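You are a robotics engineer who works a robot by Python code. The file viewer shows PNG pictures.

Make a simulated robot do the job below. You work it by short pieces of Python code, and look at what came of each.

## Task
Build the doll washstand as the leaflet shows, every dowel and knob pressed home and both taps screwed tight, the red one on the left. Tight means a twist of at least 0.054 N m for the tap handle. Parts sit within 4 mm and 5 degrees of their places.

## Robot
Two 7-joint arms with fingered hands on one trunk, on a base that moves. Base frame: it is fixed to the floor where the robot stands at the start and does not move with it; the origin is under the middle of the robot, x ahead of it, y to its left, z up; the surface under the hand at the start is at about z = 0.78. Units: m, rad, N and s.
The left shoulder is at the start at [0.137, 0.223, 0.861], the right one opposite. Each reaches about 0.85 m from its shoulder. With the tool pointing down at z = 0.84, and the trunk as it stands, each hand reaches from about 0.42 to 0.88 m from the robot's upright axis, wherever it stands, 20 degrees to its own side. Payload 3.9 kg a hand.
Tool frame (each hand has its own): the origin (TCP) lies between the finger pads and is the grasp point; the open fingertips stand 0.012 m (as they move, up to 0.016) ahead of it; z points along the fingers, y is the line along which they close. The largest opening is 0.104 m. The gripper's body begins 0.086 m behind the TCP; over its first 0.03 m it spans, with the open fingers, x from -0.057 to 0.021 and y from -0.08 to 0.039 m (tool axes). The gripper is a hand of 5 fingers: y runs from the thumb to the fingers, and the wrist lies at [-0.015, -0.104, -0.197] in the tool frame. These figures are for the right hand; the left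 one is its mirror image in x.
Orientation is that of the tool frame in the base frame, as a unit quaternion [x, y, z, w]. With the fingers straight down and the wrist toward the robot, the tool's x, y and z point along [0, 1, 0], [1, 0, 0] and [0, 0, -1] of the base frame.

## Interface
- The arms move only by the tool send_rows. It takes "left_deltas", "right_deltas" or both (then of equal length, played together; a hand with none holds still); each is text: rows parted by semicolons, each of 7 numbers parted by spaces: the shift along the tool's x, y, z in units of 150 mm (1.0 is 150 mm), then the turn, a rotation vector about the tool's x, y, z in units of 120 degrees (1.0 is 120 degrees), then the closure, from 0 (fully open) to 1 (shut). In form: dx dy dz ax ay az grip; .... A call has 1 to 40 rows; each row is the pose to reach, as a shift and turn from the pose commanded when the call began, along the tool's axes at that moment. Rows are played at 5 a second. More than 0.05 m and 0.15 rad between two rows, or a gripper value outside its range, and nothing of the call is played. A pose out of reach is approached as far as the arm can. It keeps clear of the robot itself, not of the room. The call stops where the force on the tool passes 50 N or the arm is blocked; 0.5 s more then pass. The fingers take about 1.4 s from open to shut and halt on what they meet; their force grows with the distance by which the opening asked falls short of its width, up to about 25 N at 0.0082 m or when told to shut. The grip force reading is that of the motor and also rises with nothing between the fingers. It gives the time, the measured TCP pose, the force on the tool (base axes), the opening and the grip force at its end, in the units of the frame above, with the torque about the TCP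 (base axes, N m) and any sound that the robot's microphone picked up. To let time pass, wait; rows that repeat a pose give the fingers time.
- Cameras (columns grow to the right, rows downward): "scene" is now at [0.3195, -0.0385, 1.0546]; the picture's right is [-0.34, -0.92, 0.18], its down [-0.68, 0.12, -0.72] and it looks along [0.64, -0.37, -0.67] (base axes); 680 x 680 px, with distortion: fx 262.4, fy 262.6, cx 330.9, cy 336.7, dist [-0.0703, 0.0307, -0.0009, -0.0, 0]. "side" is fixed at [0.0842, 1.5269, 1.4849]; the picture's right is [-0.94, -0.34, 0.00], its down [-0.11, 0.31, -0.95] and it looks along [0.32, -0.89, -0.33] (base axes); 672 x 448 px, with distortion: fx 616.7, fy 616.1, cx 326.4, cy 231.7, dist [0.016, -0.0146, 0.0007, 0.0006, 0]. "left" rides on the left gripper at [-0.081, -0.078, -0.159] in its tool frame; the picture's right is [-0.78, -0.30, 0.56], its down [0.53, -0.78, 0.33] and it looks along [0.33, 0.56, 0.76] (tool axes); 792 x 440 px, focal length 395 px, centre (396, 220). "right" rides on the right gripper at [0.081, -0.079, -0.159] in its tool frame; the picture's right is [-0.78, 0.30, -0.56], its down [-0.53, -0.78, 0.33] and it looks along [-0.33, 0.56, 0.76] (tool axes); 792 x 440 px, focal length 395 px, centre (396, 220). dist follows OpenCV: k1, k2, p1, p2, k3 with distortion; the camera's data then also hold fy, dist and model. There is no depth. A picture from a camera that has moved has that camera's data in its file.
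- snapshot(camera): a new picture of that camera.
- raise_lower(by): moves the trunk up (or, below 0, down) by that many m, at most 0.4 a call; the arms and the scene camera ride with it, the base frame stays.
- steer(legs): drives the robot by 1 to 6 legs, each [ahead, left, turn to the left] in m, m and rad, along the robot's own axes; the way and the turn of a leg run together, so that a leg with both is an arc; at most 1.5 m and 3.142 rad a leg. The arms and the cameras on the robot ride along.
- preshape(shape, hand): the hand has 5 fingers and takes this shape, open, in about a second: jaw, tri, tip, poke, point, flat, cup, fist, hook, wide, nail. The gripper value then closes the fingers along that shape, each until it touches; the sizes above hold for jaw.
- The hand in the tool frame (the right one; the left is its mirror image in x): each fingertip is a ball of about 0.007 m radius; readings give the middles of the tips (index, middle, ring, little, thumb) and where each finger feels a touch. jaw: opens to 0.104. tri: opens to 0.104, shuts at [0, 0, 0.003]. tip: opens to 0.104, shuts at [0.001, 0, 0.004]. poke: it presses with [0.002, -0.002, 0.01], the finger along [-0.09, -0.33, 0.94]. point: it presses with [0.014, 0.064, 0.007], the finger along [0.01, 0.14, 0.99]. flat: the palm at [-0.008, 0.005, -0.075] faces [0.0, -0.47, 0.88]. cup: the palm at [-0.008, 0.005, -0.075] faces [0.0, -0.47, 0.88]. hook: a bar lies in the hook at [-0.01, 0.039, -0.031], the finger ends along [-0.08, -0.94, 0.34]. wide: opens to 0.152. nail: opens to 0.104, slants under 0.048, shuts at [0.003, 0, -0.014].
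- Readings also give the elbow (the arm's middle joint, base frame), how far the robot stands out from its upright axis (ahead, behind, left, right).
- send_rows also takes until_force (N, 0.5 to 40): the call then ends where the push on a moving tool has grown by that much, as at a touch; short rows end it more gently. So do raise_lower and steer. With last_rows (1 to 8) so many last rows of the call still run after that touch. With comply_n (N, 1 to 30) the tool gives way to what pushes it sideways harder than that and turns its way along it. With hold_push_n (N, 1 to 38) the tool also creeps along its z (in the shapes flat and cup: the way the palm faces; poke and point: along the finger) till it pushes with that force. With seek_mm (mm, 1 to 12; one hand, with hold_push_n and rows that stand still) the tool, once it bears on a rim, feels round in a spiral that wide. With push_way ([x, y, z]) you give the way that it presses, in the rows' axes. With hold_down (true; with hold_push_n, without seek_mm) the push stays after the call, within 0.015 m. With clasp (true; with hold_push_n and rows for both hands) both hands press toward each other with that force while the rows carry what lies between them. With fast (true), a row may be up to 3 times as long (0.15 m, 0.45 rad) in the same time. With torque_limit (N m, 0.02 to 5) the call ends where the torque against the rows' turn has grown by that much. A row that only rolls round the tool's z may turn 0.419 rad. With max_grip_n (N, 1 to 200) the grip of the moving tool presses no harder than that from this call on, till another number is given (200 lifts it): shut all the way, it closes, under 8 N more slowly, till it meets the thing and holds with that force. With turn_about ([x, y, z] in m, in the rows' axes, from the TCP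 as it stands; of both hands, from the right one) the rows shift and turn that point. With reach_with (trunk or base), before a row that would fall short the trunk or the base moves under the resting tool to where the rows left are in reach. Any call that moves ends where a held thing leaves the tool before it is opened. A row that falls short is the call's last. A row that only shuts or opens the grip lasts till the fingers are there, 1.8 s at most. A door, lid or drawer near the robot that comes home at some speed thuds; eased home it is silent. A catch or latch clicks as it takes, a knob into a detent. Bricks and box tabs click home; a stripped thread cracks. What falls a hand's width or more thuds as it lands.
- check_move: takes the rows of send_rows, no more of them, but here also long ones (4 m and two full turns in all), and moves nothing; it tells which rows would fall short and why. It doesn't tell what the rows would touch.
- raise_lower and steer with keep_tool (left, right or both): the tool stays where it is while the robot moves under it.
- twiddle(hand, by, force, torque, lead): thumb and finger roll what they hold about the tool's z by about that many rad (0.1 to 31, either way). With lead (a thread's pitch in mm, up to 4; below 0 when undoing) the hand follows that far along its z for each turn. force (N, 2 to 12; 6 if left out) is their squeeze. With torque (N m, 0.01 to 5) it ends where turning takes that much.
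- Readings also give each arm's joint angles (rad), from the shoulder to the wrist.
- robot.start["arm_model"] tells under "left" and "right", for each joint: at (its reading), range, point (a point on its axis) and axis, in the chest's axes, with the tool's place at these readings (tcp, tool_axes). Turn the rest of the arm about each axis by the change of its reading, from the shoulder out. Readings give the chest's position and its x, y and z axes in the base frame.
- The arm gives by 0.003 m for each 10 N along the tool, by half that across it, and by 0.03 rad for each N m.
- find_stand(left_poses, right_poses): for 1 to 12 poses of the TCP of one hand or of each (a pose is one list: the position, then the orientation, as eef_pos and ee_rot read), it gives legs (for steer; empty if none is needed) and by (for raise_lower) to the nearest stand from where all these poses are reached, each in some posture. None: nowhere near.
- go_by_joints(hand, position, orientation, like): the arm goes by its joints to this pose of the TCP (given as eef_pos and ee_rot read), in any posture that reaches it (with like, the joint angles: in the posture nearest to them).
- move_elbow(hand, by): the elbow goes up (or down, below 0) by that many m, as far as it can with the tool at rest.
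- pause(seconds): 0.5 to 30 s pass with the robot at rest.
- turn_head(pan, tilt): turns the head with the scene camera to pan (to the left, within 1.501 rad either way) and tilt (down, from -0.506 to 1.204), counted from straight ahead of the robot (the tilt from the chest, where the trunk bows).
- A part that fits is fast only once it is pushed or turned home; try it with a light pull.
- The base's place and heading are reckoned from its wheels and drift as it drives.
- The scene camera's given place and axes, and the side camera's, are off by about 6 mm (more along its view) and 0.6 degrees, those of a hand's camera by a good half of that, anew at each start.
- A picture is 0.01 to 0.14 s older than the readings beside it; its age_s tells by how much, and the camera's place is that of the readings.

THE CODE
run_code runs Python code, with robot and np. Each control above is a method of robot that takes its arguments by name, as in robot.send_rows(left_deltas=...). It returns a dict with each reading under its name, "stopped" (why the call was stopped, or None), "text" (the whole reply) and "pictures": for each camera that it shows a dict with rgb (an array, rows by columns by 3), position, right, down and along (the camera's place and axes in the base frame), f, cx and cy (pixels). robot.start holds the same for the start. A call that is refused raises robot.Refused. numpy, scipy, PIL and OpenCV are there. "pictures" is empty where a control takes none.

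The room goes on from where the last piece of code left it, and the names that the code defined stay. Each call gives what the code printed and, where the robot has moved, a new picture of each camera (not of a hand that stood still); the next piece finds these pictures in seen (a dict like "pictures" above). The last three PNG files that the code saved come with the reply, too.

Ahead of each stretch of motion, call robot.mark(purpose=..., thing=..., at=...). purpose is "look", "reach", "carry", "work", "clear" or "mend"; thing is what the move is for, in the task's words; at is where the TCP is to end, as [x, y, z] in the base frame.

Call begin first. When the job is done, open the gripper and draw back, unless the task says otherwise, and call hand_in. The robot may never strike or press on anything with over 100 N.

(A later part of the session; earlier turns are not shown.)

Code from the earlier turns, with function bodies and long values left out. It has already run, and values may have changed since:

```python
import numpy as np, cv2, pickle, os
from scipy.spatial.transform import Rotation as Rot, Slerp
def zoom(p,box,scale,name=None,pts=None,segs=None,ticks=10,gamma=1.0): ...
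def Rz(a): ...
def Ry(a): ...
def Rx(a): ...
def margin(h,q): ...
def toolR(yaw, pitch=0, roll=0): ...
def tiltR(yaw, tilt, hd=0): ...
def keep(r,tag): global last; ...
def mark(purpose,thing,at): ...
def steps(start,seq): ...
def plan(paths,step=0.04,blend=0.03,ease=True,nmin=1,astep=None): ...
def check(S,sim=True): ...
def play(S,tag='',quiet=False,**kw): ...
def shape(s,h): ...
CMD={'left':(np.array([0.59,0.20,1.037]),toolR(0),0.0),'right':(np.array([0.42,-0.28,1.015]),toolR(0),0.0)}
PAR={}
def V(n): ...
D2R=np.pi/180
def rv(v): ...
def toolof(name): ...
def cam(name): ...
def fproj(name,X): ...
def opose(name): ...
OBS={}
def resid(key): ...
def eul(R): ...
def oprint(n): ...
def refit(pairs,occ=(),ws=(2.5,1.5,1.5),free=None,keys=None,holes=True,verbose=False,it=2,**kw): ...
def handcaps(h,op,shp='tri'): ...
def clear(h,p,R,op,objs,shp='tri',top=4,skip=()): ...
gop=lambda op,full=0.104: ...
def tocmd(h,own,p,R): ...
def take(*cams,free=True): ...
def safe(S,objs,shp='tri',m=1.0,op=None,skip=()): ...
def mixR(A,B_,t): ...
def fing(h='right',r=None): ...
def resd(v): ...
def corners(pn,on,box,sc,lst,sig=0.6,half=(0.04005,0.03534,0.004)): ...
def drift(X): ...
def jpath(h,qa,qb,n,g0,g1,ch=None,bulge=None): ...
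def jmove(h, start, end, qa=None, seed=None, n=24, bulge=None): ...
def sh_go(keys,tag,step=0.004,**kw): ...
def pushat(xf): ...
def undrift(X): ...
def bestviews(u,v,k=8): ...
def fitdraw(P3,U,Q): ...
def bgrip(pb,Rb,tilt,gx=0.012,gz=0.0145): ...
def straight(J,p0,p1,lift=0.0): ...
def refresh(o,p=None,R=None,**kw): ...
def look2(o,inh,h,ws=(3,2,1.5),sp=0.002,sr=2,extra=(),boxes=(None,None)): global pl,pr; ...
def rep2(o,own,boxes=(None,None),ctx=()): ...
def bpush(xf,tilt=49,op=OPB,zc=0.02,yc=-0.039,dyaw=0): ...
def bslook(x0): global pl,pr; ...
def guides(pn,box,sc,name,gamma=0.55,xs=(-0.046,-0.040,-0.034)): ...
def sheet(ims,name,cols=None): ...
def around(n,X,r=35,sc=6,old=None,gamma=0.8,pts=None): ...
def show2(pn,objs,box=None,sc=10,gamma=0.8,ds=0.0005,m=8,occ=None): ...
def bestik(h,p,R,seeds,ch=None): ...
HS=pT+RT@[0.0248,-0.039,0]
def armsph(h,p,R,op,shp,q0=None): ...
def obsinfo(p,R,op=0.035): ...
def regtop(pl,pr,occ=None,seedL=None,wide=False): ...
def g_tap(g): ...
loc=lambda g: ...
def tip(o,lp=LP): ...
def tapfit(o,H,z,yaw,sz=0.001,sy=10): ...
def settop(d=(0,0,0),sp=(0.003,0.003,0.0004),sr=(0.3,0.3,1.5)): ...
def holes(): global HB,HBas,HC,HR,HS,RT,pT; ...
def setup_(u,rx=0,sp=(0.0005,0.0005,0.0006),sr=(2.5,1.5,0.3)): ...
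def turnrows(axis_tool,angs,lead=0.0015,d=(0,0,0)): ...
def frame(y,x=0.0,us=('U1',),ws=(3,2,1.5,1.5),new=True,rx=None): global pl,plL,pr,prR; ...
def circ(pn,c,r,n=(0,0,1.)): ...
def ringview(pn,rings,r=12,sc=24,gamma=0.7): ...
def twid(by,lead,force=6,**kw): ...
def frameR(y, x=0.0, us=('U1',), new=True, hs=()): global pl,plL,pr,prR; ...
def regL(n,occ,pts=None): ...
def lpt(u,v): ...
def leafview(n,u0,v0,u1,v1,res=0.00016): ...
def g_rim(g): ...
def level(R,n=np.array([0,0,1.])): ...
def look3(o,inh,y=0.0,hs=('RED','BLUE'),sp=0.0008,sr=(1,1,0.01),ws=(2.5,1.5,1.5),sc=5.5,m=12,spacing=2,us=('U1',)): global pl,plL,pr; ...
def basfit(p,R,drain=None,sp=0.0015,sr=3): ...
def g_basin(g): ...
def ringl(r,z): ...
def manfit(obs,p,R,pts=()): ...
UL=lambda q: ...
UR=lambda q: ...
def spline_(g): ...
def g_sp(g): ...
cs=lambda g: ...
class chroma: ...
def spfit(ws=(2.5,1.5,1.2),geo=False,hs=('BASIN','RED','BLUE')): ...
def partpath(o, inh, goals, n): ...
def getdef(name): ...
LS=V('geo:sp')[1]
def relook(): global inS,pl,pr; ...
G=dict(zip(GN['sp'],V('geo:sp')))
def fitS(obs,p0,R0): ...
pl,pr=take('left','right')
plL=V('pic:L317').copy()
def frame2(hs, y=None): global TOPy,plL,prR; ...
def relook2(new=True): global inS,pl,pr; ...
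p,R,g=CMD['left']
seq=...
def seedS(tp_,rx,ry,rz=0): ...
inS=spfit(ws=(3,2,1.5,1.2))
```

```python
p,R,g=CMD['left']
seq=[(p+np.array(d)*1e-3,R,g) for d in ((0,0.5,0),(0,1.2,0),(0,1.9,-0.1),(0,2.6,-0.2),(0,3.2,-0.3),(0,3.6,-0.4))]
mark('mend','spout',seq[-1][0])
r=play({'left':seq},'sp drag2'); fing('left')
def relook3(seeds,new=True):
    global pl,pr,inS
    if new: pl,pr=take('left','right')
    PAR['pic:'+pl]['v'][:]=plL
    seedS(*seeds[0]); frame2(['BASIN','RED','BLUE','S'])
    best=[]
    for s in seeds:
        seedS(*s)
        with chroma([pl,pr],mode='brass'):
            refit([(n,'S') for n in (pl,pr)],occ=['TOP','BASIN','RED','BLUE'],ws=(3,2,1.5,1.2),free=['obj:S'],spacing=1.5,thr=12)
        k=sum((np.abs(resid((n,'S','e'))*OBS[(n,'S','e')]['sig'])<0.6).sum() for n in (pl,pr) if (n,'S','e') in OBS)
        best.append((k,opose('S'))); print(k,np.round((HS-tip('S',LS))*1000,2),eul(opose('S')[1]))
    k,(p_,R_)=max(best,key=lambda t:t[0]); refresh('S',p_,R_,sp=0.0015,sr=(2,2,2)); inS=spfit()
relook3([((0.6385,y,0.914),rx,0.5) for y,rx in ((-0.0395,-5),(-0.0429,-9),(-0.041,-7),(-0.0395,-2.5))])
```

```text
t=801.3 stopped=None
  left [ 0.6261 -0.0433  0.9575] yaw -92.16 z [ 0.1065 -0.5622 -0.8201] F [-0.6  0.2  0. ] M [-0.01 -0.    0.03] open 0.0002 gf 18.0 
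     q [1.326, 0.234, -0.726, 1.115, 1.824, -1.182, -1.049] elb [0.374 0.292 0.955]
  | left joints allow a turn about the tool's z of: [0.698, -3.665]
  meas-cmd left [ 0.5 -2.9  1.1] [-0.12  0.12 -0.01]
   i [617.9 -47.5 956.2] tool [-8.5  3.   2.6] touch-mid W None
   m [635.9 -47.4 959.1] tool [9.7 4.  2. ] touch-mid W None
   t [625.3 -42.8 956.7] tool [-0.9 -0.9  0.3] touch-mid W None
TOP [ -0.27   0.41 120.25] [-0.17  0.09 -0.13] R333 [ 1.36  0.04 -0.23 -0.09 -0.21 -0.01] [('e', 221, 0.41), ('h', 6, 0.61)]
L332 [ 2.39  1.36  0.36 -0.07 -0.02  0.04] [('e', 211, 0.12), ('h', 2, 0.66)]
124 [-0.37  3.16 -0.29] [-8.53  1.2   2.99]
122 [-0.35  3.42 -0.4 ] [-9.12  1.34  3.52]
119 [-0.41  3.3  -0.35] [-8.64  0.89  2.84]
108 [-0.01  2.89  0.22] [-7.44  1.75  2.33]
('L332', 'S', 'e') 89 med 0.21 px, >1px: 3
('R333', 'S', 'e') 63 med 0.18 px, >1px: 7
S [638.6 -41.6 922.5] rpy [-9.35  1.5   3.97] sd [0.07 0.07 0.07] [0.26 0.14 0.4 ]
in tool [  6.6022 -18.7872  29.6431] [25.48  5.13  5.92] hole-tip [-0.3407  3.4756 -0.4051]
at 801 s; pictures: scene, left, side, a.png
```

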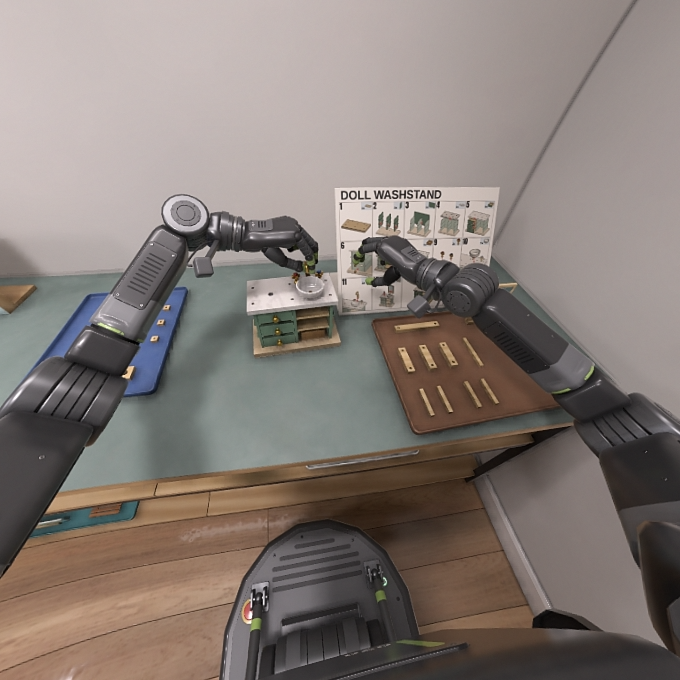

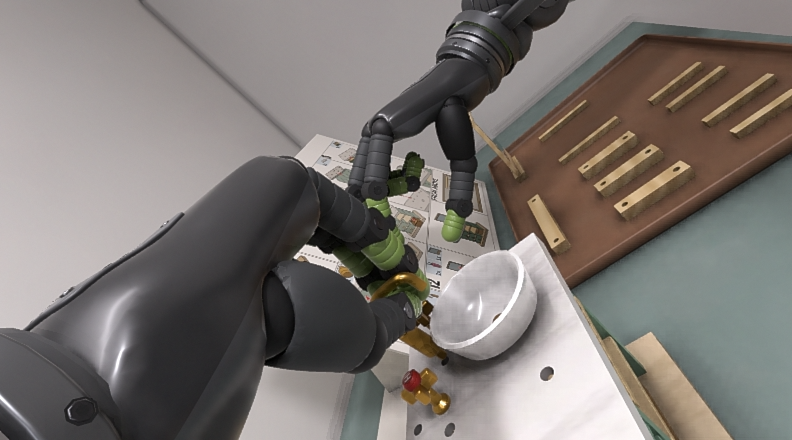

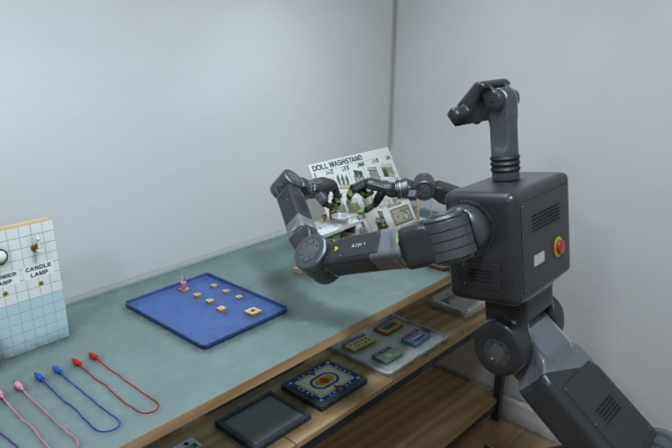

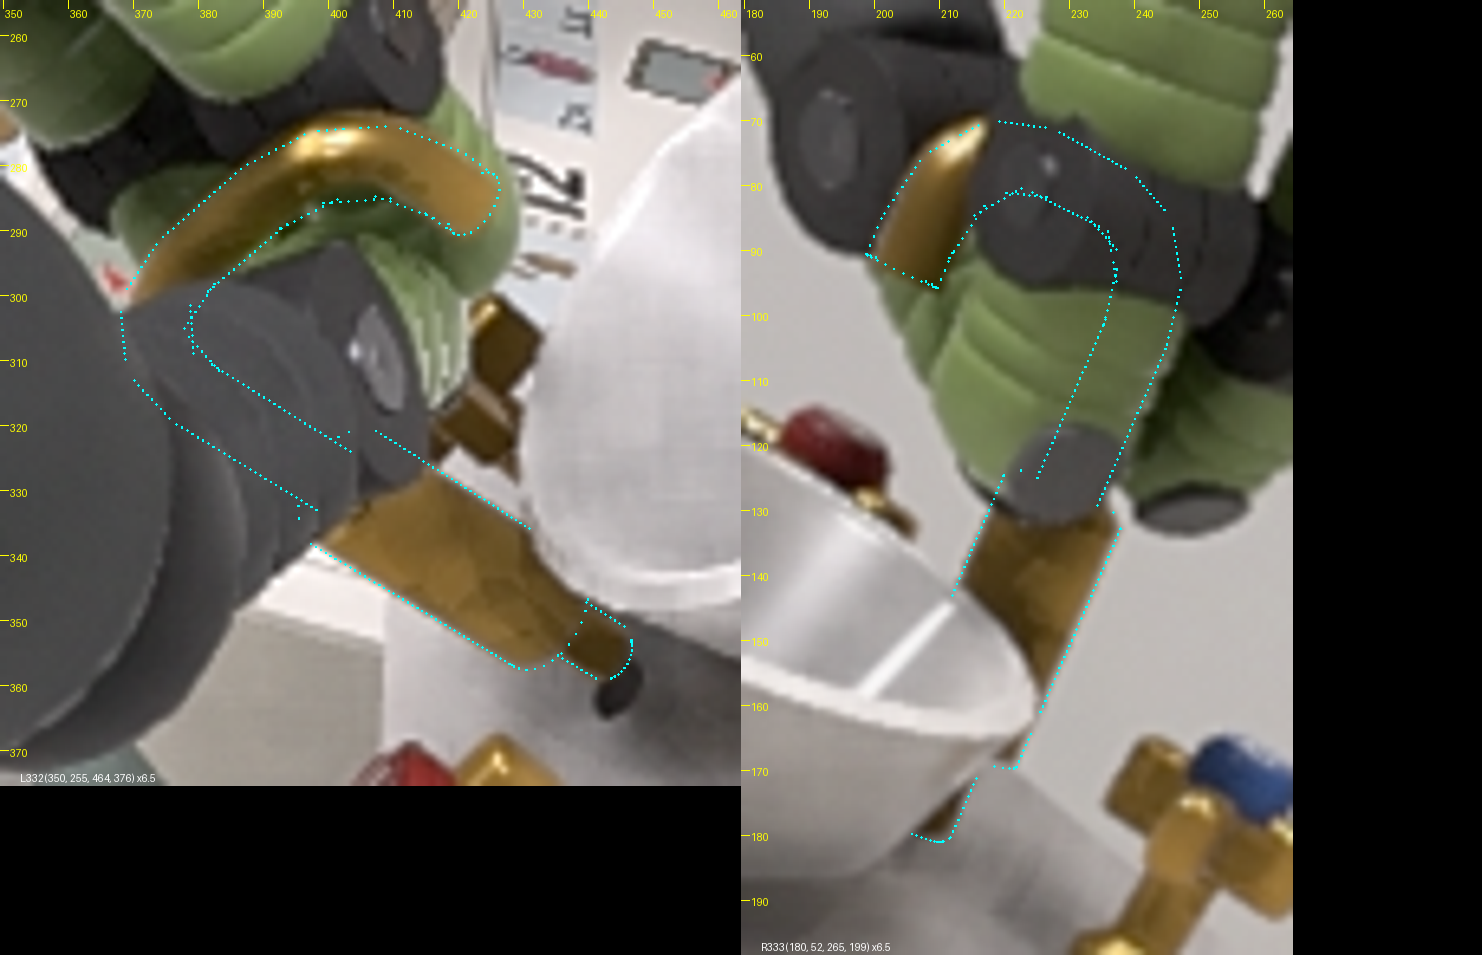

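```python
p,R,g=CMD['left']
seq=[(p+np.array(d)*1e-3,R,g) for d in ((0,0.5,0),(0,1.2,0),(0,2.0,0),(0,2.8,0),(0,3.4,0),(0,3.8,0))]
mark('mend','spout',seq[-1][0])
r=play({'left':seq},'sp drag3'); fing('left')
relook3([((0.6385,y,0.914),rx,1,4) for y,rx in ((-0.0395,-9.5),(-0.0429,-13),(-0.041,-11.5),(-0.036,-6),(-0.028,3))])
```

```text
t=802.6 stopped=None
  left [ 0.6269 -0.0385  0.955 ] yaw -92.19 z [ 0.1064 -0.5627 -0.8198] F [-0.2 -0.4  0.2] M [0.01 0.02 0.  ] open 0.0002 gf 17.6 
     q [1.325, 0.241, -0.723, 1.115, 1.826, -1.187, -1.052] elb [0.374 0.292 0.951]
  | left joints allow a turn about the tool's z of: [0.698, -3.665]
  meas-cmd left [ 1.3 -1.9 -1.4] [-0.15  0.11 -0.03]
   i [618.9 -44.  953.8] tool [-8.3  4.1  3.2] touch-mid W None
   m [636.7 -42.6 956.6] tool [9.7 4.  2. ] touch-mid W None
   t [626.1 -38.  954.2] tool [-0.9 -0.9  0.3] touch-mid W None
TOP [ -0.25   0.37 120.25] [-0.16  0.08 -0.13] R335 [ 1.39  0.07 -0.22 -0.09 -0.21 -0.  ] [('e', 223, 0.43), ('h', 8, 0.73)]
L334 [ 2.72  0.62  0.6  -0.08 -0.01  0.05] [('e', 208, 0.1), ('h', 6, 0.39)]
83 [ 1.42 -1.07  1.37] [-6.87  2.67  1.34]
65 [0.86 3.31 0.7 ] [-11.36   1.71   0.88]
78 [ 1.26 -0.71  1.38] [-7.69  2.62  2.56]
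111 [-2.82 -4.07 -0.46] [-4.62 -2.01  3.43]
59 [ -1.21 -11.39   0.07] [ 3.   -0.79  4.97]
('L334', 'S', 'e') 96 med 0.24 px, >1px: 3
('R335', 'S', 'e') 45 med 0.30 px, >1px: 0
S [640.7 -34.8 922.7] rpy [-4.38 -2.1   3.1 ] sd [0.07 0.09 0.06] [0.33 0.13 0.45]
in tool [  8.353  -21.3535  27.9818] [30.26  2.67  3.12] hole-tip [-2.8392 -4.1498 -0.4738]
at 803 s; pictures: scene, left, side, a.png
```

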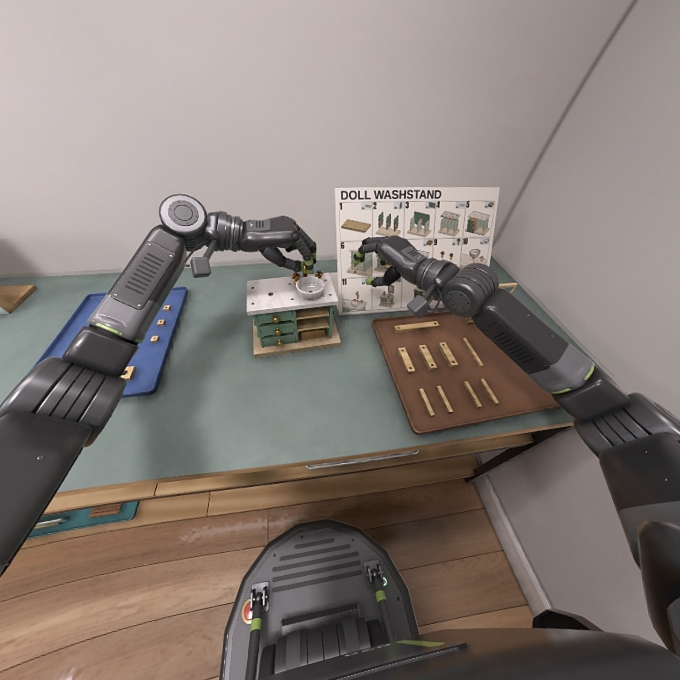

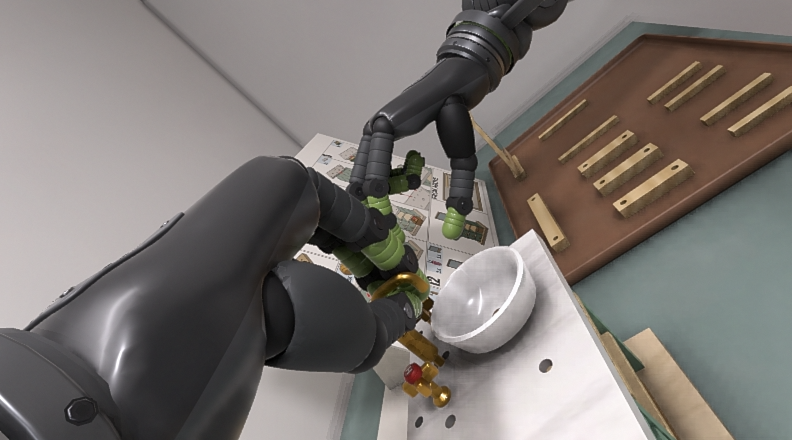

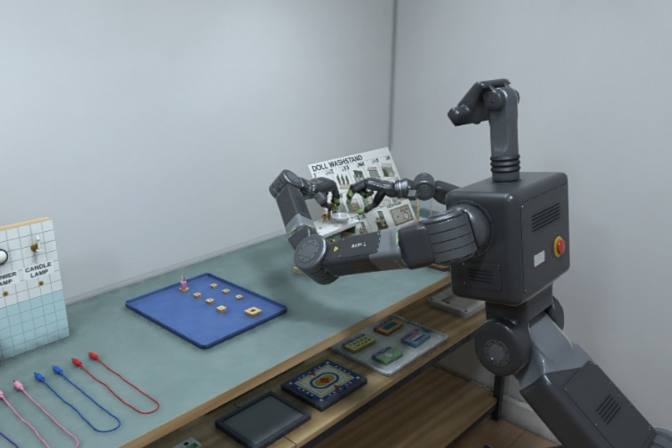

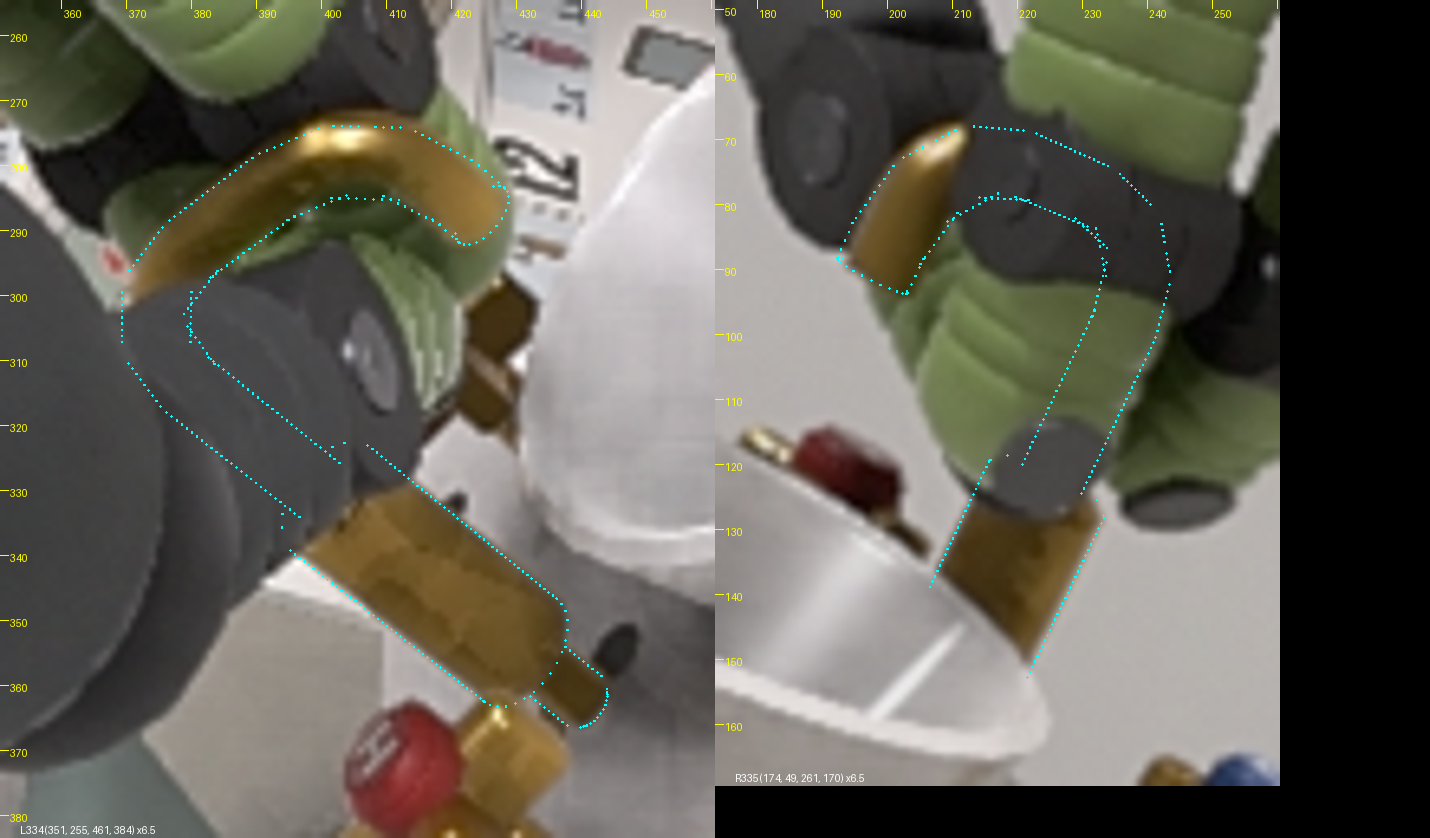

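```python
d=getdef('handcaps')
qR=np.array(last['right_joint angles']); qL=np.array(last['left_joint angles'])
SO=np.array([0.60,-0.07,1.01])
for psi in (40,55,70,85):
    for tl in (60,75,90):
        Rr=tiltR(psi-90,tl,psi); q,e,pts=bestik('right',SO+[0,0,0.009],Rr,[qR])
        print(psi,tl,'err %.4f'%e,'margin %.2f'%margin('right',q).min(),np.round(q,2),'turn',round(np.degrees(np.linalg.norm(Rot.from_matrix(Rr@CMD['right'][1].T).as_rotvec()))))
for P in (SO+[0,0,0.032],HS+[0,0,0.03]):
    for tl in (0,10):
        q,e,pts=bestik('left',P,tiltR(-87,tl,-87),[qL]); print('L',tl,e,margin('left',q).min(),np.round(q,2))
```

```text
40 60 err 0.0000 margin 0.28 [ 0.9   0.01 -0.41  2.1  -0.16 -1.72  1.6 ] turn 85
40 75 err 0.0000 margin 0.35 [ 0.71 -0.01 -0.36  2.17 -0.24 -1.39  1.69] turn 89
40 90 err 0.0000 margin 0.31 [ 0.52 -0.09 -0.3   2.16 -0.31 -1.    1.77] turn 94
55 60 err 0.0000 margin 0.42 [ 0.94  0.24 -0.39  2.09  0.28 -1.57  1.6 ] turn 77
55 75 err 0.0000 margin 0.37 [ 0.74  0.18 -0.29  2.14  0.21 -1.28  1.62] turn 83
55 90 err 0.0000 margin 0.38 [ 0.57  0.07 -0.21  2.13  0.19 -0.94  1.61] turn 90
70 60 err 0.0000 margin 0.51 [ 1.    0.45 -0.41  2.    0.69 -1.34  1.5 ] turn 71
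70 75 err 0.0000 margin 0.48 [ 0.81  0.41 -0.32  2.03  0.67 -1.08  1.53] turn 79
70 90 err 0.0000 margin 0.50 [ 0.65  0.34 -0.25  2.02  0.68 -0.8   1.52] turn 88
85 60 err 0.0000 margin 0.68 [ 1.09  0.59 -0.51  1.84  1.1  -1.12  1.25] turn 68
85 75 err 0.0000 margin 0.67 [ 0.95  0.63 -0.48  1.85  1.19 -0.84  1.27] turn 77
85 90 err 0.0000 margin 0.68 [ 0.86  0.67 -0.54  1.83  1.35 -0.51  1.25] turn 88
L 0 2.257798516144932e-07 0.38658065144743586 [ 1.86 -0.01 -1.07  0.75  1.73 -1.52 -0.7 ]
L 10 8.459522704093934e-08 0.48226595846103926 [ 1.76  0.08 -0.98  0.91  1.75 -1.42 -0.68]
L 0 2.728966920499544e-07 0.4177258518871967 [ 1.7   0.02 -1.08  0.69  1.66 -1.44 -0.87]
L 10 1.0771356724396285e-07 0.5030665182215573 [ 1.6   0.1  -0.98  0.81  1.71 -1.36 -0.89]
at 803 s; pictures: none, as the robot has not moved
```

```python
def hh2(pL,RL,opL,sL,pR,RR,opR,sR):
    A,ra,na=handcaps('left',opL,sL); B_,rb,nb=handcaps('right',opR,sR)
    A=A@RL.T+pL; B_=B_@RR.T+pR; D=np.linalg.norm(A[:,None]-B_[None],axis=2)-ra[:,None]-rb[None]; i,j=np.unravel_index(D.argmin(),D.shape); return round(float(D[i,j])*1000,1),str(na[i]),str(nb[j])
hang=(np.array([0.0065,-0.028,0.0263]),np.diag([1.,-1,-1])@Rot.from_euler('xyz',[40.5,7.5,4],degrees=True).as_matrix())
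RL=CMD['left'][1]; pLh=SO-RL@hang[0]; RSh=RL@hang[1]; print(pLh,eul(RSh))
for psi in (55,70,85):
  for tl in (65,75,85):
    Rr=tiltR(psi-90,tl,psi); pr_=SO+RSh@[0,0,0.009]-Rr@[0.001,0,0.003]
    RLt=toolR(-87); pLt=SO+[0,0,0.033]-RLt@[0,0,0.003]
    print(psi,tl,'hook',hh2(pLh,RL,0,'tri',pr_,Rr,0.008,'tip'),hh2(pLh,RL,0,'tri',pr_,Rr,0.03,'tip'),hh2(pLh,RL,0.025,'tri',pr_,Rr,0.008,'tip'),'tip',hh2(pLt,RLt,0.003,'tip',pr_,Rr,0.008,'tip'),hh2(pLt,RLt,0.025,'tip',pr_,Rr,0.008,'tip'),hh2(pLt,RLt,0.003,'tip',pr_,Rr,0.025,'tip'),clear('right',pr_,Rr,0.03,['TOP','BASIN','BLUE','leaf'],'tip',1))
```

```text
[ 0.5898 -0.0787  1.0466] [5.95 2.26 1.03]
55 65 hook (5.1, 'thumb', 'thumb') (10.1, 'thumb', 'thumb') (-2.3, 'thumb', 'thumb') tip (9.9, 'i1', 'i1') (5.8, 'i1', 'i2') (13.2, 'thumb', 'thumb') [(73.6, 'BASIN', 'thumb')]
55 75 hook (6.1, 'thumb', 'thumb') (10.7, 'thumb', 'thumb') (-1.7, 'thumb', 'thumb') tip (10.3, 'i1', 'i1') (7.7, 'i1', 'i2') (13.2, 'thumb', 'thumb') [(71.2, 'BASIN', 'l2')]
55 85 hook (7.0, 'thumb', 'thumb') (10.8, 'thumb', 'thumb') (-1.4, 'thumb', 'thumb') tip (10.3, 'thumb', 'thumb') (9.7, 'i1', 'i2') (13.1, 'thumb', 'thumb') [(60.3, 'BASIN', 'l2')]
70 65 hook (4.2, 'thumb', 'thumb') (9.7, 'thumb', 'thumb') (-1.1, 'thumb', 'thumb') tip (11.1, 'i1', 'i1') (9.4, 'i1', 'i2') (14.6, 'thumb', 'thumb') [(73.7, 'BASIN', 'thumb')]
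70 75 hook (5.3, 'thumb', 'thumb') (10.2, 'thumb', 'thumb') (-1.0, 'thumb', 'thumb') tip (11.3, 'thumb', 'thumb') (11.0, 'i1', 'i2') (14.6, 'thumb', 'thumb') [(73.0, 'BASIN', 'l2')]
70 85 hook (6.2, 'thumb', 'thumb') (10.2, 'thumb', 'thumb') (-1.0, 'thumb', 'thumb') tip (11.2, 'thumb', 'thumb') (12.7, 'i1', 'i2') (14.6, 'thumb', 'thumb') [(62.2, 'BASIN', 'l2')]
85 65 hook (3.8, 'thumb', 'thumb') (8.4, 'i1', 'thumb2') (-0.0, 'thumb', 'thumb') tip (10.5, 'i1', 'thumb') (11.5, 'i1', 'm2') (15.5, 'i1', 'thumb') [(74.0, 'BASIN', 'thumb')]
85 75 hook (5.0, 'thumb', 'thumb') (9.3, 'thumb', 'thumb') (-0.0, 'thumb', 'thumb') tip (11.3, 'i1', 'thumb') (14.3, 'i1', 'thumb') (15.9, 'i1', 'thumb') [(73.1, 'BASIN', 'l3')]
85 85 hook (5.7, 'thumb', 'thumb') (9.3, 'thumb', 'thumb') (-0.1, 'thumb', 'thumb') tip (11.8, 'i1', 'thumb') (15.6, 'i1', 'thumb') (16.1, 'i1', 'thumb') [(62.5, 'BASIN', 'l3')]
at 803 s; pictures: none, as the robot has not moved
```

```python
PSI,TL=75,78; RRh=tiltR(PSI-90,TL,PSI)
print(clear('right',*CMD['right'][:2],0.104,['TOP','U1','leaf','BLUE','board'],'tip'))
gR=SO+RSh@[0,0,0.008]-RRh@[0.001,0,0.003]; preR=gR-RRh[:,2]*0.035
p,R,g=CMD['left']; off=toolof(pl)[0]-p; print(off)
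mark('mend','spout',preR)
shape('tip','right')
pR0,RR0,_=CMD['right']
S_=plan({'left':[(p+[-0.001,-0.006,0.008],R,1.0),(p+[-0.002,-0.012,0.035],R,1.0),(pLh-off,R,1.0)],
         'right':[(pR0+[-0.03,0.0,0.055],mixR(RR0,RRh,0.45),gop(0.06)),(preR,RRh,gop(0.034))]},step=0.012,blend=0.012,astep=0.12)
print(len(S_['left']),steps(CMD['left'],S_['left']))
ok=safe(S_,{'left':['TOP','BASIN','RED','BLUE'],'right':['TOP','BASIN','BLUE','U1','leaf']},{'left':'tri','right':'tip'})
print(min(hh2(a[0]+off,a[1],0,'tri',b[0],b[1],0.104*(1-b[2]),'tip') for a,b in zip(S_['left'],S_['right'])),ok)
print([np.round((s[0]-p)*1000,1).tolist() for s in S_['left'][:8]])
```

```text
[(55.5, 'leaf', 'i1'), (70.6, 'TOP', 'i1'), (78.4, 'BLUE', 'i1'), (87.0, 'U1', 'i1')]
[ 0.003  -0.0004  0.0004]
right tip 0.0984 [[0.0005, 0.0594, 0.0006], [-0.0088, -0.004, -0.0418], [-0.025, -0.0069, -0.0556], [-0.0354, -0.0076, -0.0628], [0.0006, -0.0586, 0.0018]]
14 (np.float64(0.009318259059806638), 2.3598038078385846e-16)
left clear [(8.0, 'BASIN', 'thumb', 0), (9.0, 'BASIN', 'thumb', 1), (11.0, 'BASIN', 'thumb', 2)]
right clear [(57.9, 'leaf', 'i1', 0), (59.1, 'leaf', 'i1', 1), (61.2, 'leaf', 'i1', 2)]
left 14 rows; sim err 0.0001 margin 0.61 elbow zmin 0.96 q end [ 1.46  0.21 -0.75  1.25  1.78 -1.15 -0.78] elb [0.38 0.28 0.99]
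right 14 rows; sim err 0.0001 margin 0.51 elbow zmin 0.87 q end [ 0.81  0.66 -0.35  2.    0.97 -0.86  1.5 ] elb [ 0.25 -0.41  0.87]
every row is in reach
(13.4, 'i1', 'thumb') True
[[-0.4, -2.2, 3.0], [-0.9, -5.7, 9.1], [-1.4, -8.2, 17.8], [-1.7, -10.2, 26.8], [-3.1, -12.6, 35.4], [-7.2, -16.2, 42.7], [-11.9, -20.0, 49.8], [-16.7, -23.8, 56.8]]
at 804 s; pictures: scene, right, side
```

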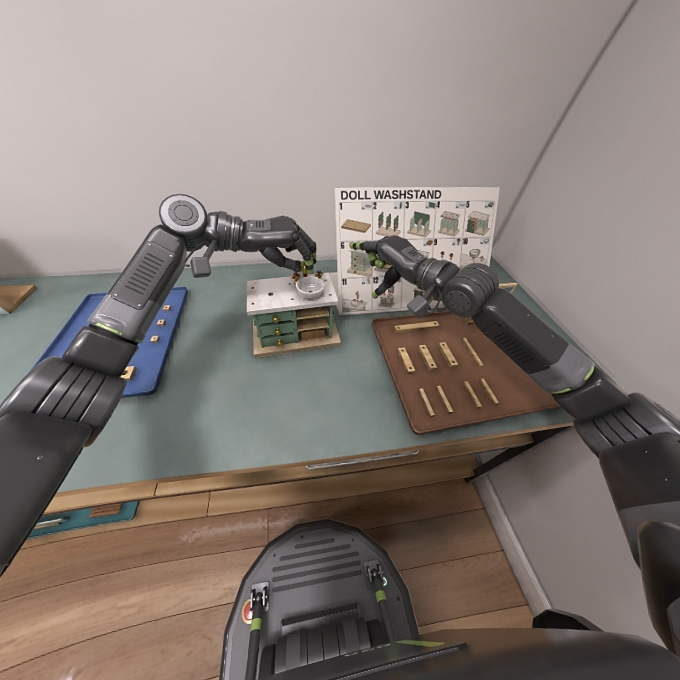

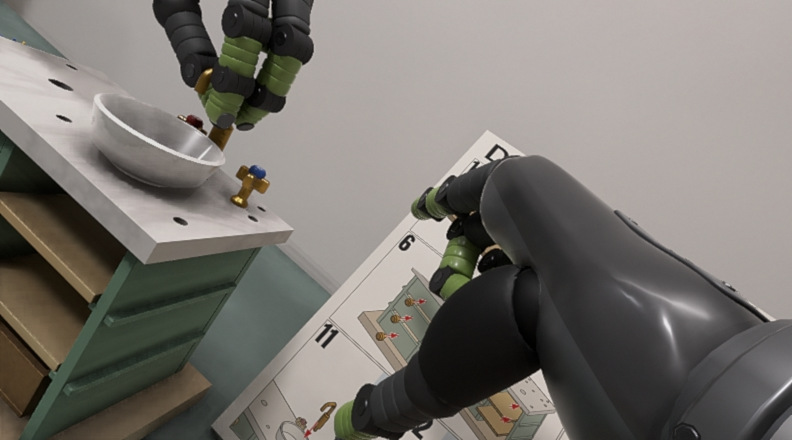

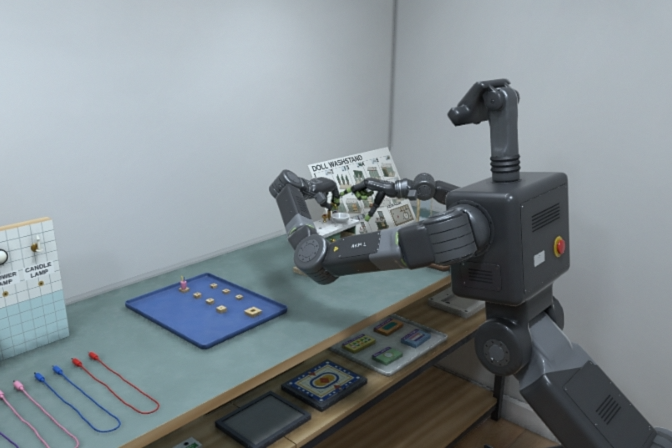

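```python
S_=plan({'left':[(p+[-0.001,-0.006,0.008],R,1.0),(p+[-0.002,-0.012,0.035],R,1.0),(pLh-off,R,1.0)],
         'right':[(pR0+[-0.03,0.0,0.055],mixR(RR0,RRh,0.45),gop(0.06)),(preR,RRh,gop(0.034))]},step=0.012,blend=0.012,astep=0.12,nmin=19)
r=play(S_,'handover')
pl,pr=take('left','right'); PAR['pic:'+pl]['v'][:]=plL
tp,tR=toolof(pl); refresh('S',tp+tR@hang[0],tR@hang[1],sp=0.003,sr=(4,4,4))
sheet([show2(n,['S'],m=45,sc=4,occ=['S']) for n in (pl,pr)],'a.png')
```

```text
t=808.4 stopped=None
  left [ 0.5868 -0.0776  1.0471] yaw -92.25 z [ 0.1086 -0.5638 -0.8187] F [-0.1 -0.6  0. ] M [-0.01 -0.01 -0.02] open 0.0002 gf 8.2 
     q [1.459, 0.218, -0.759, 1.269, 1.782, -1.147, -0.768] elb [0.386 0.287 0.992]
  right [ 0.5908 -0.1079  1.0244] yaw -14.59 z [ 0.2472  0.9469 -0.2058] F [ 0.1 -0.4 -0.1] M [-0.01 -0.01  0.01] open 0.0359 gf 0.0 
     q [0.801, 0.661, -0.347, 2.012, 0.969, -0.846, 1.494] elb [ 0.242 -0.413  0.864]
  | left joints allow a turn about the tool's z of: [1.047, -3.491]
  | right joints allow a turn about the tool's z of: [2.094, -0.524]
  meas-cmd left [0.1 0.7 0.9] [-0.24 -0.02 -0.  ]
  meas-cmd right [ 0.2 -1.  -0.5] [ 0.06 -0.26  0.42]
at 808 s; pictures: scene, right, left, side, a.png
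```

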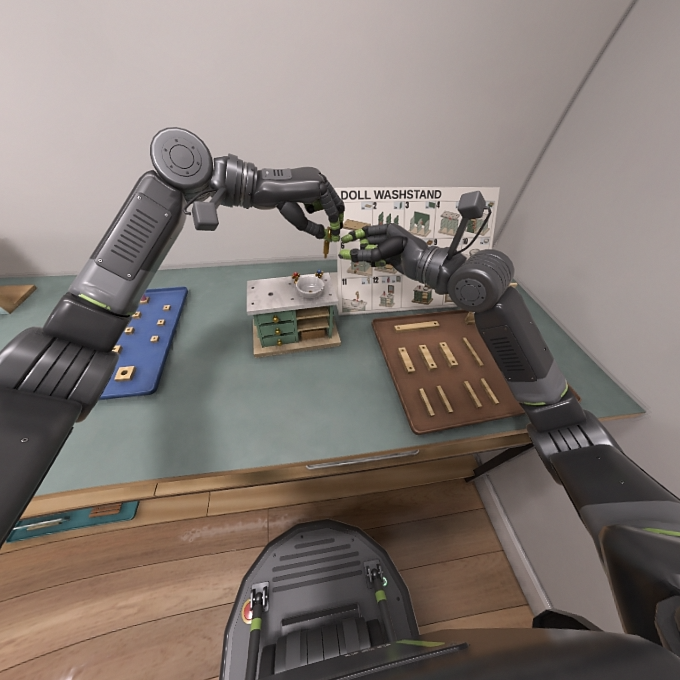

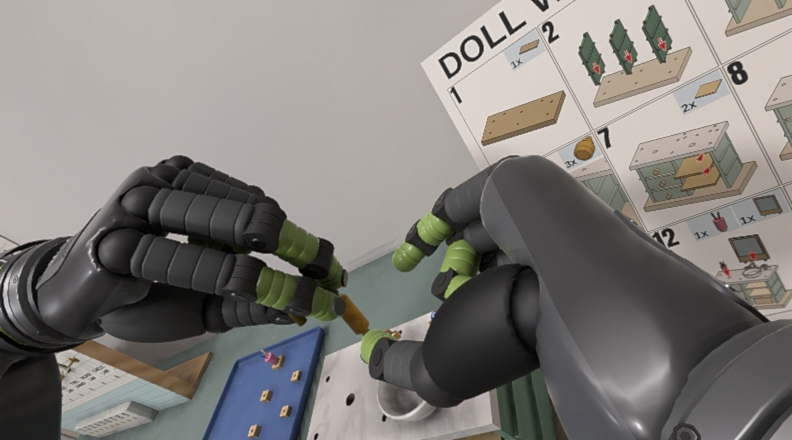

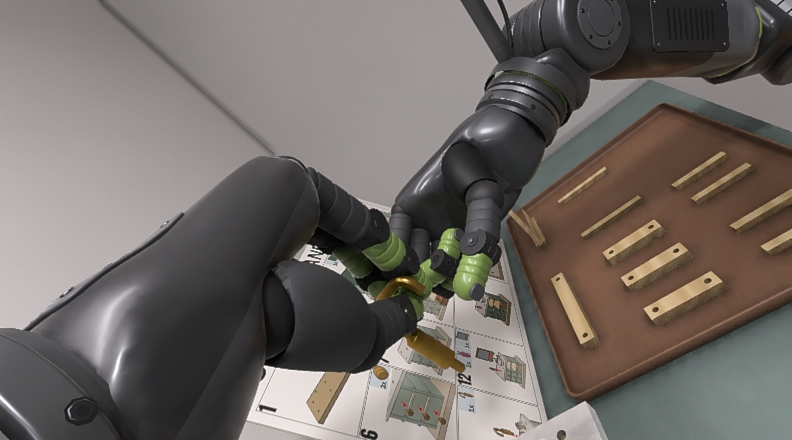

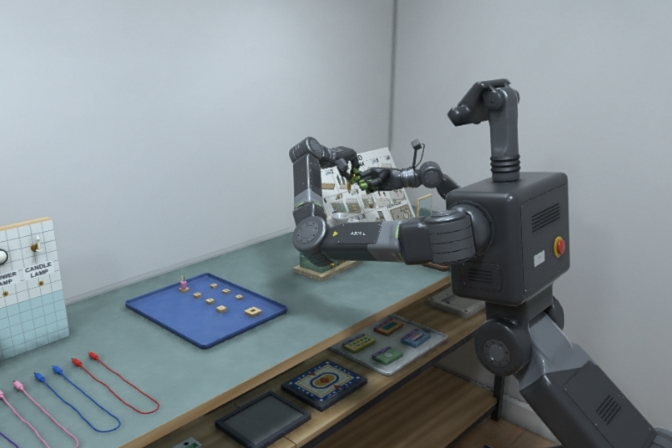

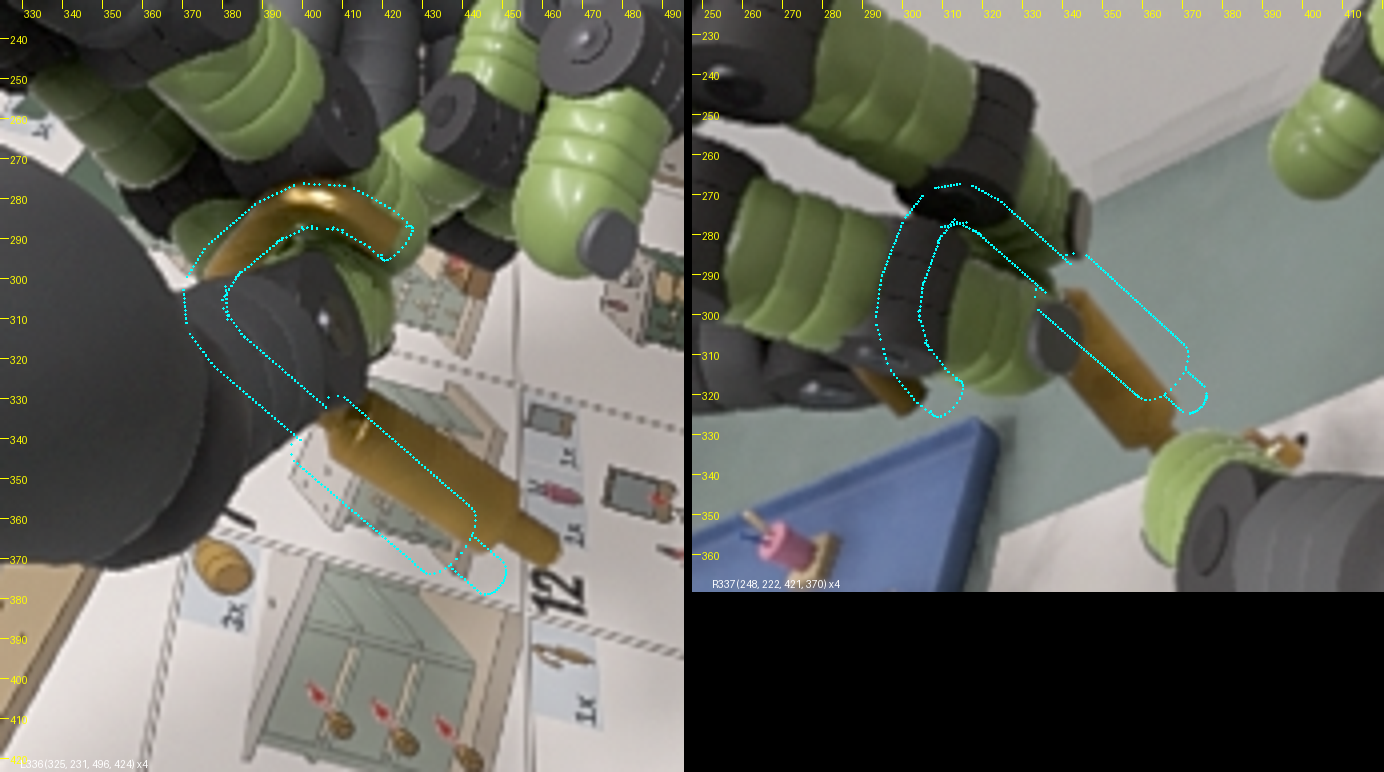

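```python
PAR['pic:'+pr]['v'][:]=[0.001,0,0,0,0,0]
obs=[(pl,(0,0,-G['lp']),(458.5,367.5),1),(pl,(0,0,0),(448,360),1),(pl,(0,0,G['hb']),(411,335),0.7),(pl,(-G['L'],0,G['zn']),(423.5,291),1),(pr,(-G['L'],0,G['zn']),(302,322),1),(pr,(0,0,0),(361,327),1)]
pS,RS=fitS(obs,SO,Ry(12))
refresh('S',pS,RS,sp=0.002,sr=(4,4,4)); oprint('S')
def fitboth(ws=(3,2,1.5,1.2),m=25,sc=5,freeR=True):
    PAR['pic:'+pr]['m'][:]=V('pic:'+pr); PAR['pic:'+pr]['s'][:3]=0.0015; PAR['pic:'+pr]['s'][3:]=0.15*D2R
    with chroma([pl,pr],mode='brass'):
        refit([(n,'S') for n in (pl,pr)],occ=[],ws=ws,free=['obj:S']+(['pic:'+pr] if freeR else []),spacing=1.5,thr=12,verbose=True)
    oprint('S'); print('pic R',np.round(V('pic:'+pr)[:3]*1000,2))
    ims=[]
    for n in (pl,pr):
        im=show2(n,['S'],m=m,sc=sc,occ=['S']); ims.append(im)
    sheet(ims,'a.png')
fitboth()
# fingertips of each hand drawn in the other's picture
def tipsW(h,own): 
    tp,tR=toolof(own); return tp+np.array(last[h+'_fingertips'])@tR.T
TR_,TL_=tipsW('right',pr),tipsW('left',pl)
sheet([zoom(cam(pl),(400,230,510,330),7,pts=fproj(pl,TR_[[0,1,4]])),zoom(cam(pr),(290,240,400,340),7,pts=fproj(pr,TL_[[0,1,4]]))],'b.png')
```

```text
[ 2.   1.2 -0.9  0.1 -1.6  0.3 -2.  -1.4 -0.3  2.3  1.8 -0.7]
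S [ 593.2  -69.1 1010.3] rpy [ 3.16 10.46 -1.66] sd [0.07 0.09 0.06] [0.33 0.13 0.45]
('L336', 'S', 'e') 133 med 0.22 px, >1px: 4
('R337', 'S', 'e') 54 med 0.12 px, >1px: 1
S [ 593.6  -71.  1008.1] rpy [ 5.4  12.22 -3.92] sd [0.23 0.32 0.24] [0.32 0.15 0.64]
pic R [ 1.55 -2.94 -1.8 ]
at 808 s; pictures: a.png, b.png
```

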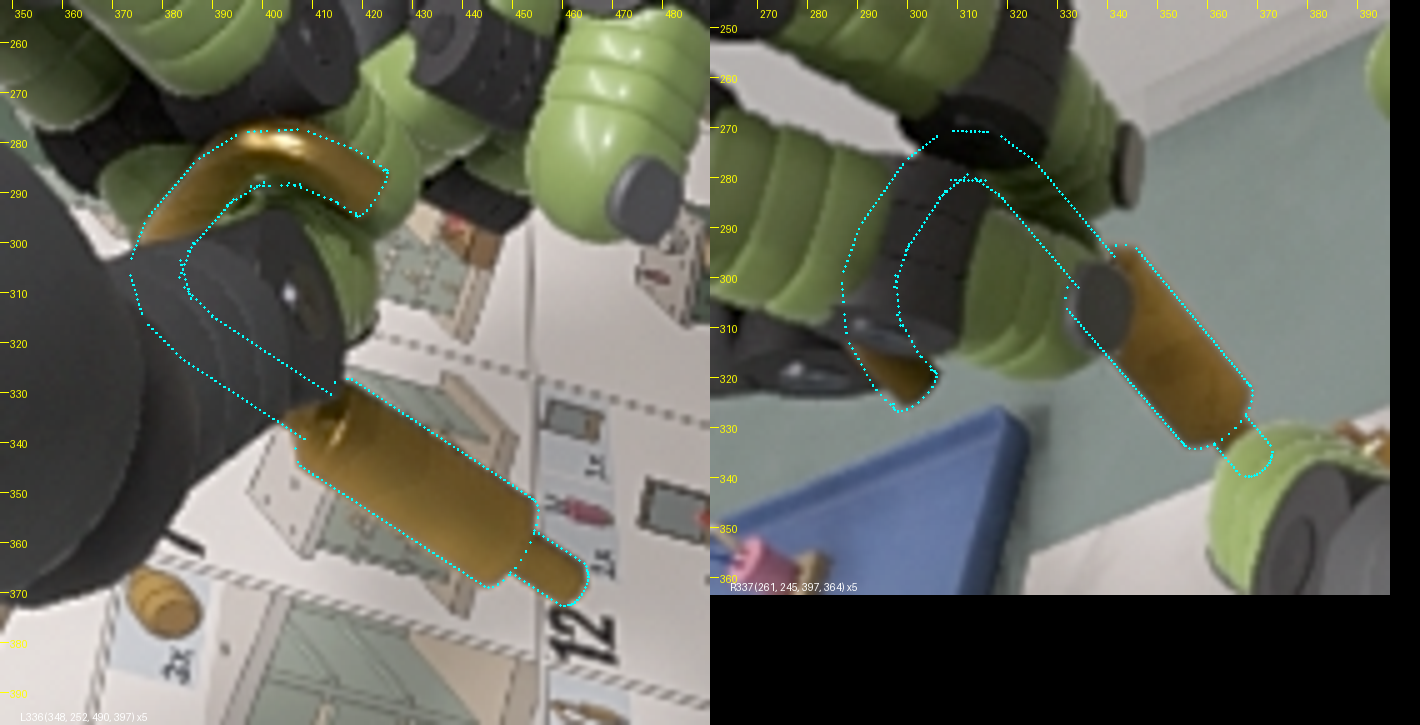

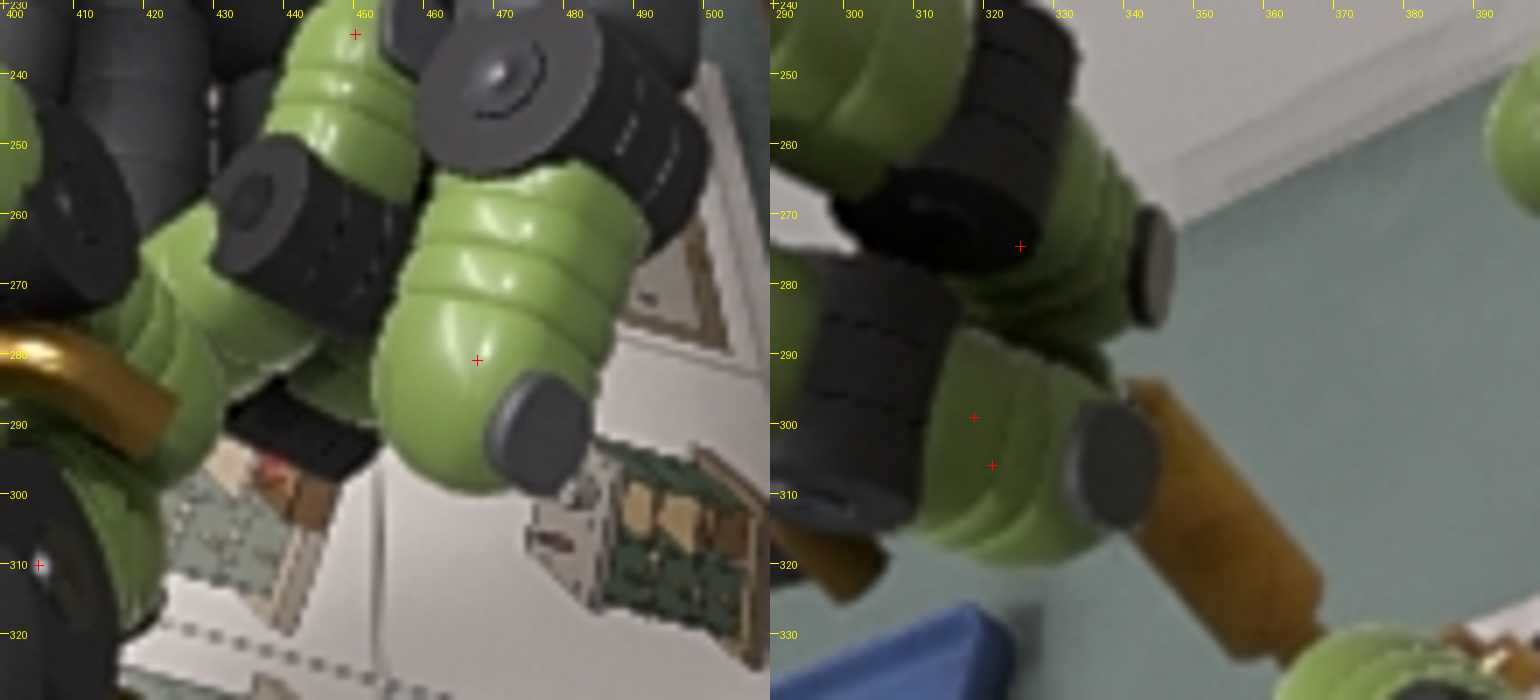

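```python
pS,RS=opose('S'); ax=RS[:,2]; k=np.cross([0,0,1.],ax); Rt=rv(k/np.linalg.norm(k)*np.arccos(ax[2]))
RRg=Rt@RRh; gR=pS+ax*0.0085-RRg@[0.001,0,0.003]
pc,Rc=tocmd('right',pr,gR,RRg); print(np.round(gR*1000,1),np.round(pc*1000,1))
S_=plan({'right':[(pc-Rc[:,2]*0.018,Rc,gop(0.03)),(pc,Rc,gop(0.028))]},step=0.009,blend=0.008,astep=0.08)
tp,tR=toolof(pl); offR=toolof(pr)[0]-CMD['right'][0]
print([hh2(tp,tR,0,'tri',s[0]+offR,s[1],0.104*(1-s[2]),'tip') for s in S_['right']],check(S_))
mark('mend','spout',pc)
r=play(S_,'R to body')
prS=V('pic:'+pr).copy()
pl,pr=take('left','right'); PAR['pic:'+pl]['v'][:]=plL; PAR['pic:'+pr]['v'][:]=prS
refresh('S',sp=0.002,sr=(3,3,3)); fitboth(m=40,sc=4.5)
TR_=tipsW('right',pr); print('tips in spout frame',np.round((TR_[[0,4]]-opose('S')[0])@opose('S')[1]*1000,1)); print('body in right tool',np.round(toolof(pr)[1].T@(opose('S')[0]+opose('S')[1][:,2]*0.0085-toolof(pr)[0])*1000,1))
TL_=tipsW('left',pl)
sheet([zoom(cam(pl),(390,300,500,400),7,pts=fproj(pl,TR_[[0,4]])),zoom(cam(pr),(320,230,450,350),6,pts=fproj(pr,np.r_[TL_[[0,1,4]],TR_[[0,4]]]))],'b.png')
```

```text
[ 594.5  -74.9 1015.8] [ 593.3  -71.3 1018.2]
right 8 rows; sim err 0.0002 margin 0.51 elbow zmin 0.86 q end [ 0.87  0.56 -0.39  1.98  0.92 -1.    1.72] elb [ 0.27 -0.38  0.86]
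every row is in reach
[(16.2, 'i1', 'thumb'), (14.7, 'i1', 'thumb'), (13.2, 'i1', 'thumb'), (12.2, 'i1', 'thumb'), (11.7, 'i1', 'thumb'), (10.4, 'thumb', 'thumb'), (9.4, 'thumb', 'thumb'), (9.9, 'thumb', 'thumb')] True
t=810.4 stopped=None
  right [ 0.5917 -0.0716  1.0169] yaw -14.17 z [ 0.209   0.9666 -0.1484] F [ 0.9 -0.1 -0.9] M [-0.02  0.    0.03] open 0.0293 gf 0.0 
     q [0.859, 0.557, -0.389, 1.991, 0.927, -0.997, 1.71] elb [ 0.268 -0.384  0.859]
  | right joints allow a turn about the tool's z of: [1.92, -0.698]
  meas-cmd right [-1.6 -0.3 -1.3] [ 0.18 -0.39  0.59]
('L338', 'S', 'e') 111 med 0.17 px, >1px: 0
('R339', 'S', 'e') 67 med 0.16 px, >1px: 0
S [ 594.   -71.1 1007.7] rpy [ 5.53 12.37 -2.97] sd [0.23 0.32 0.23] [0.29 0.14 0.65]
pic R [ 2.46 -2.71 -1.85]
tips in spout frame [[ 20.9  -2.7   6.4]
 [-21.    4.6   7.5]]
body in right tool [ 1.2 -0.   2.5]
at 810 s; pictures: scene, right, side, a.png, b.png
```

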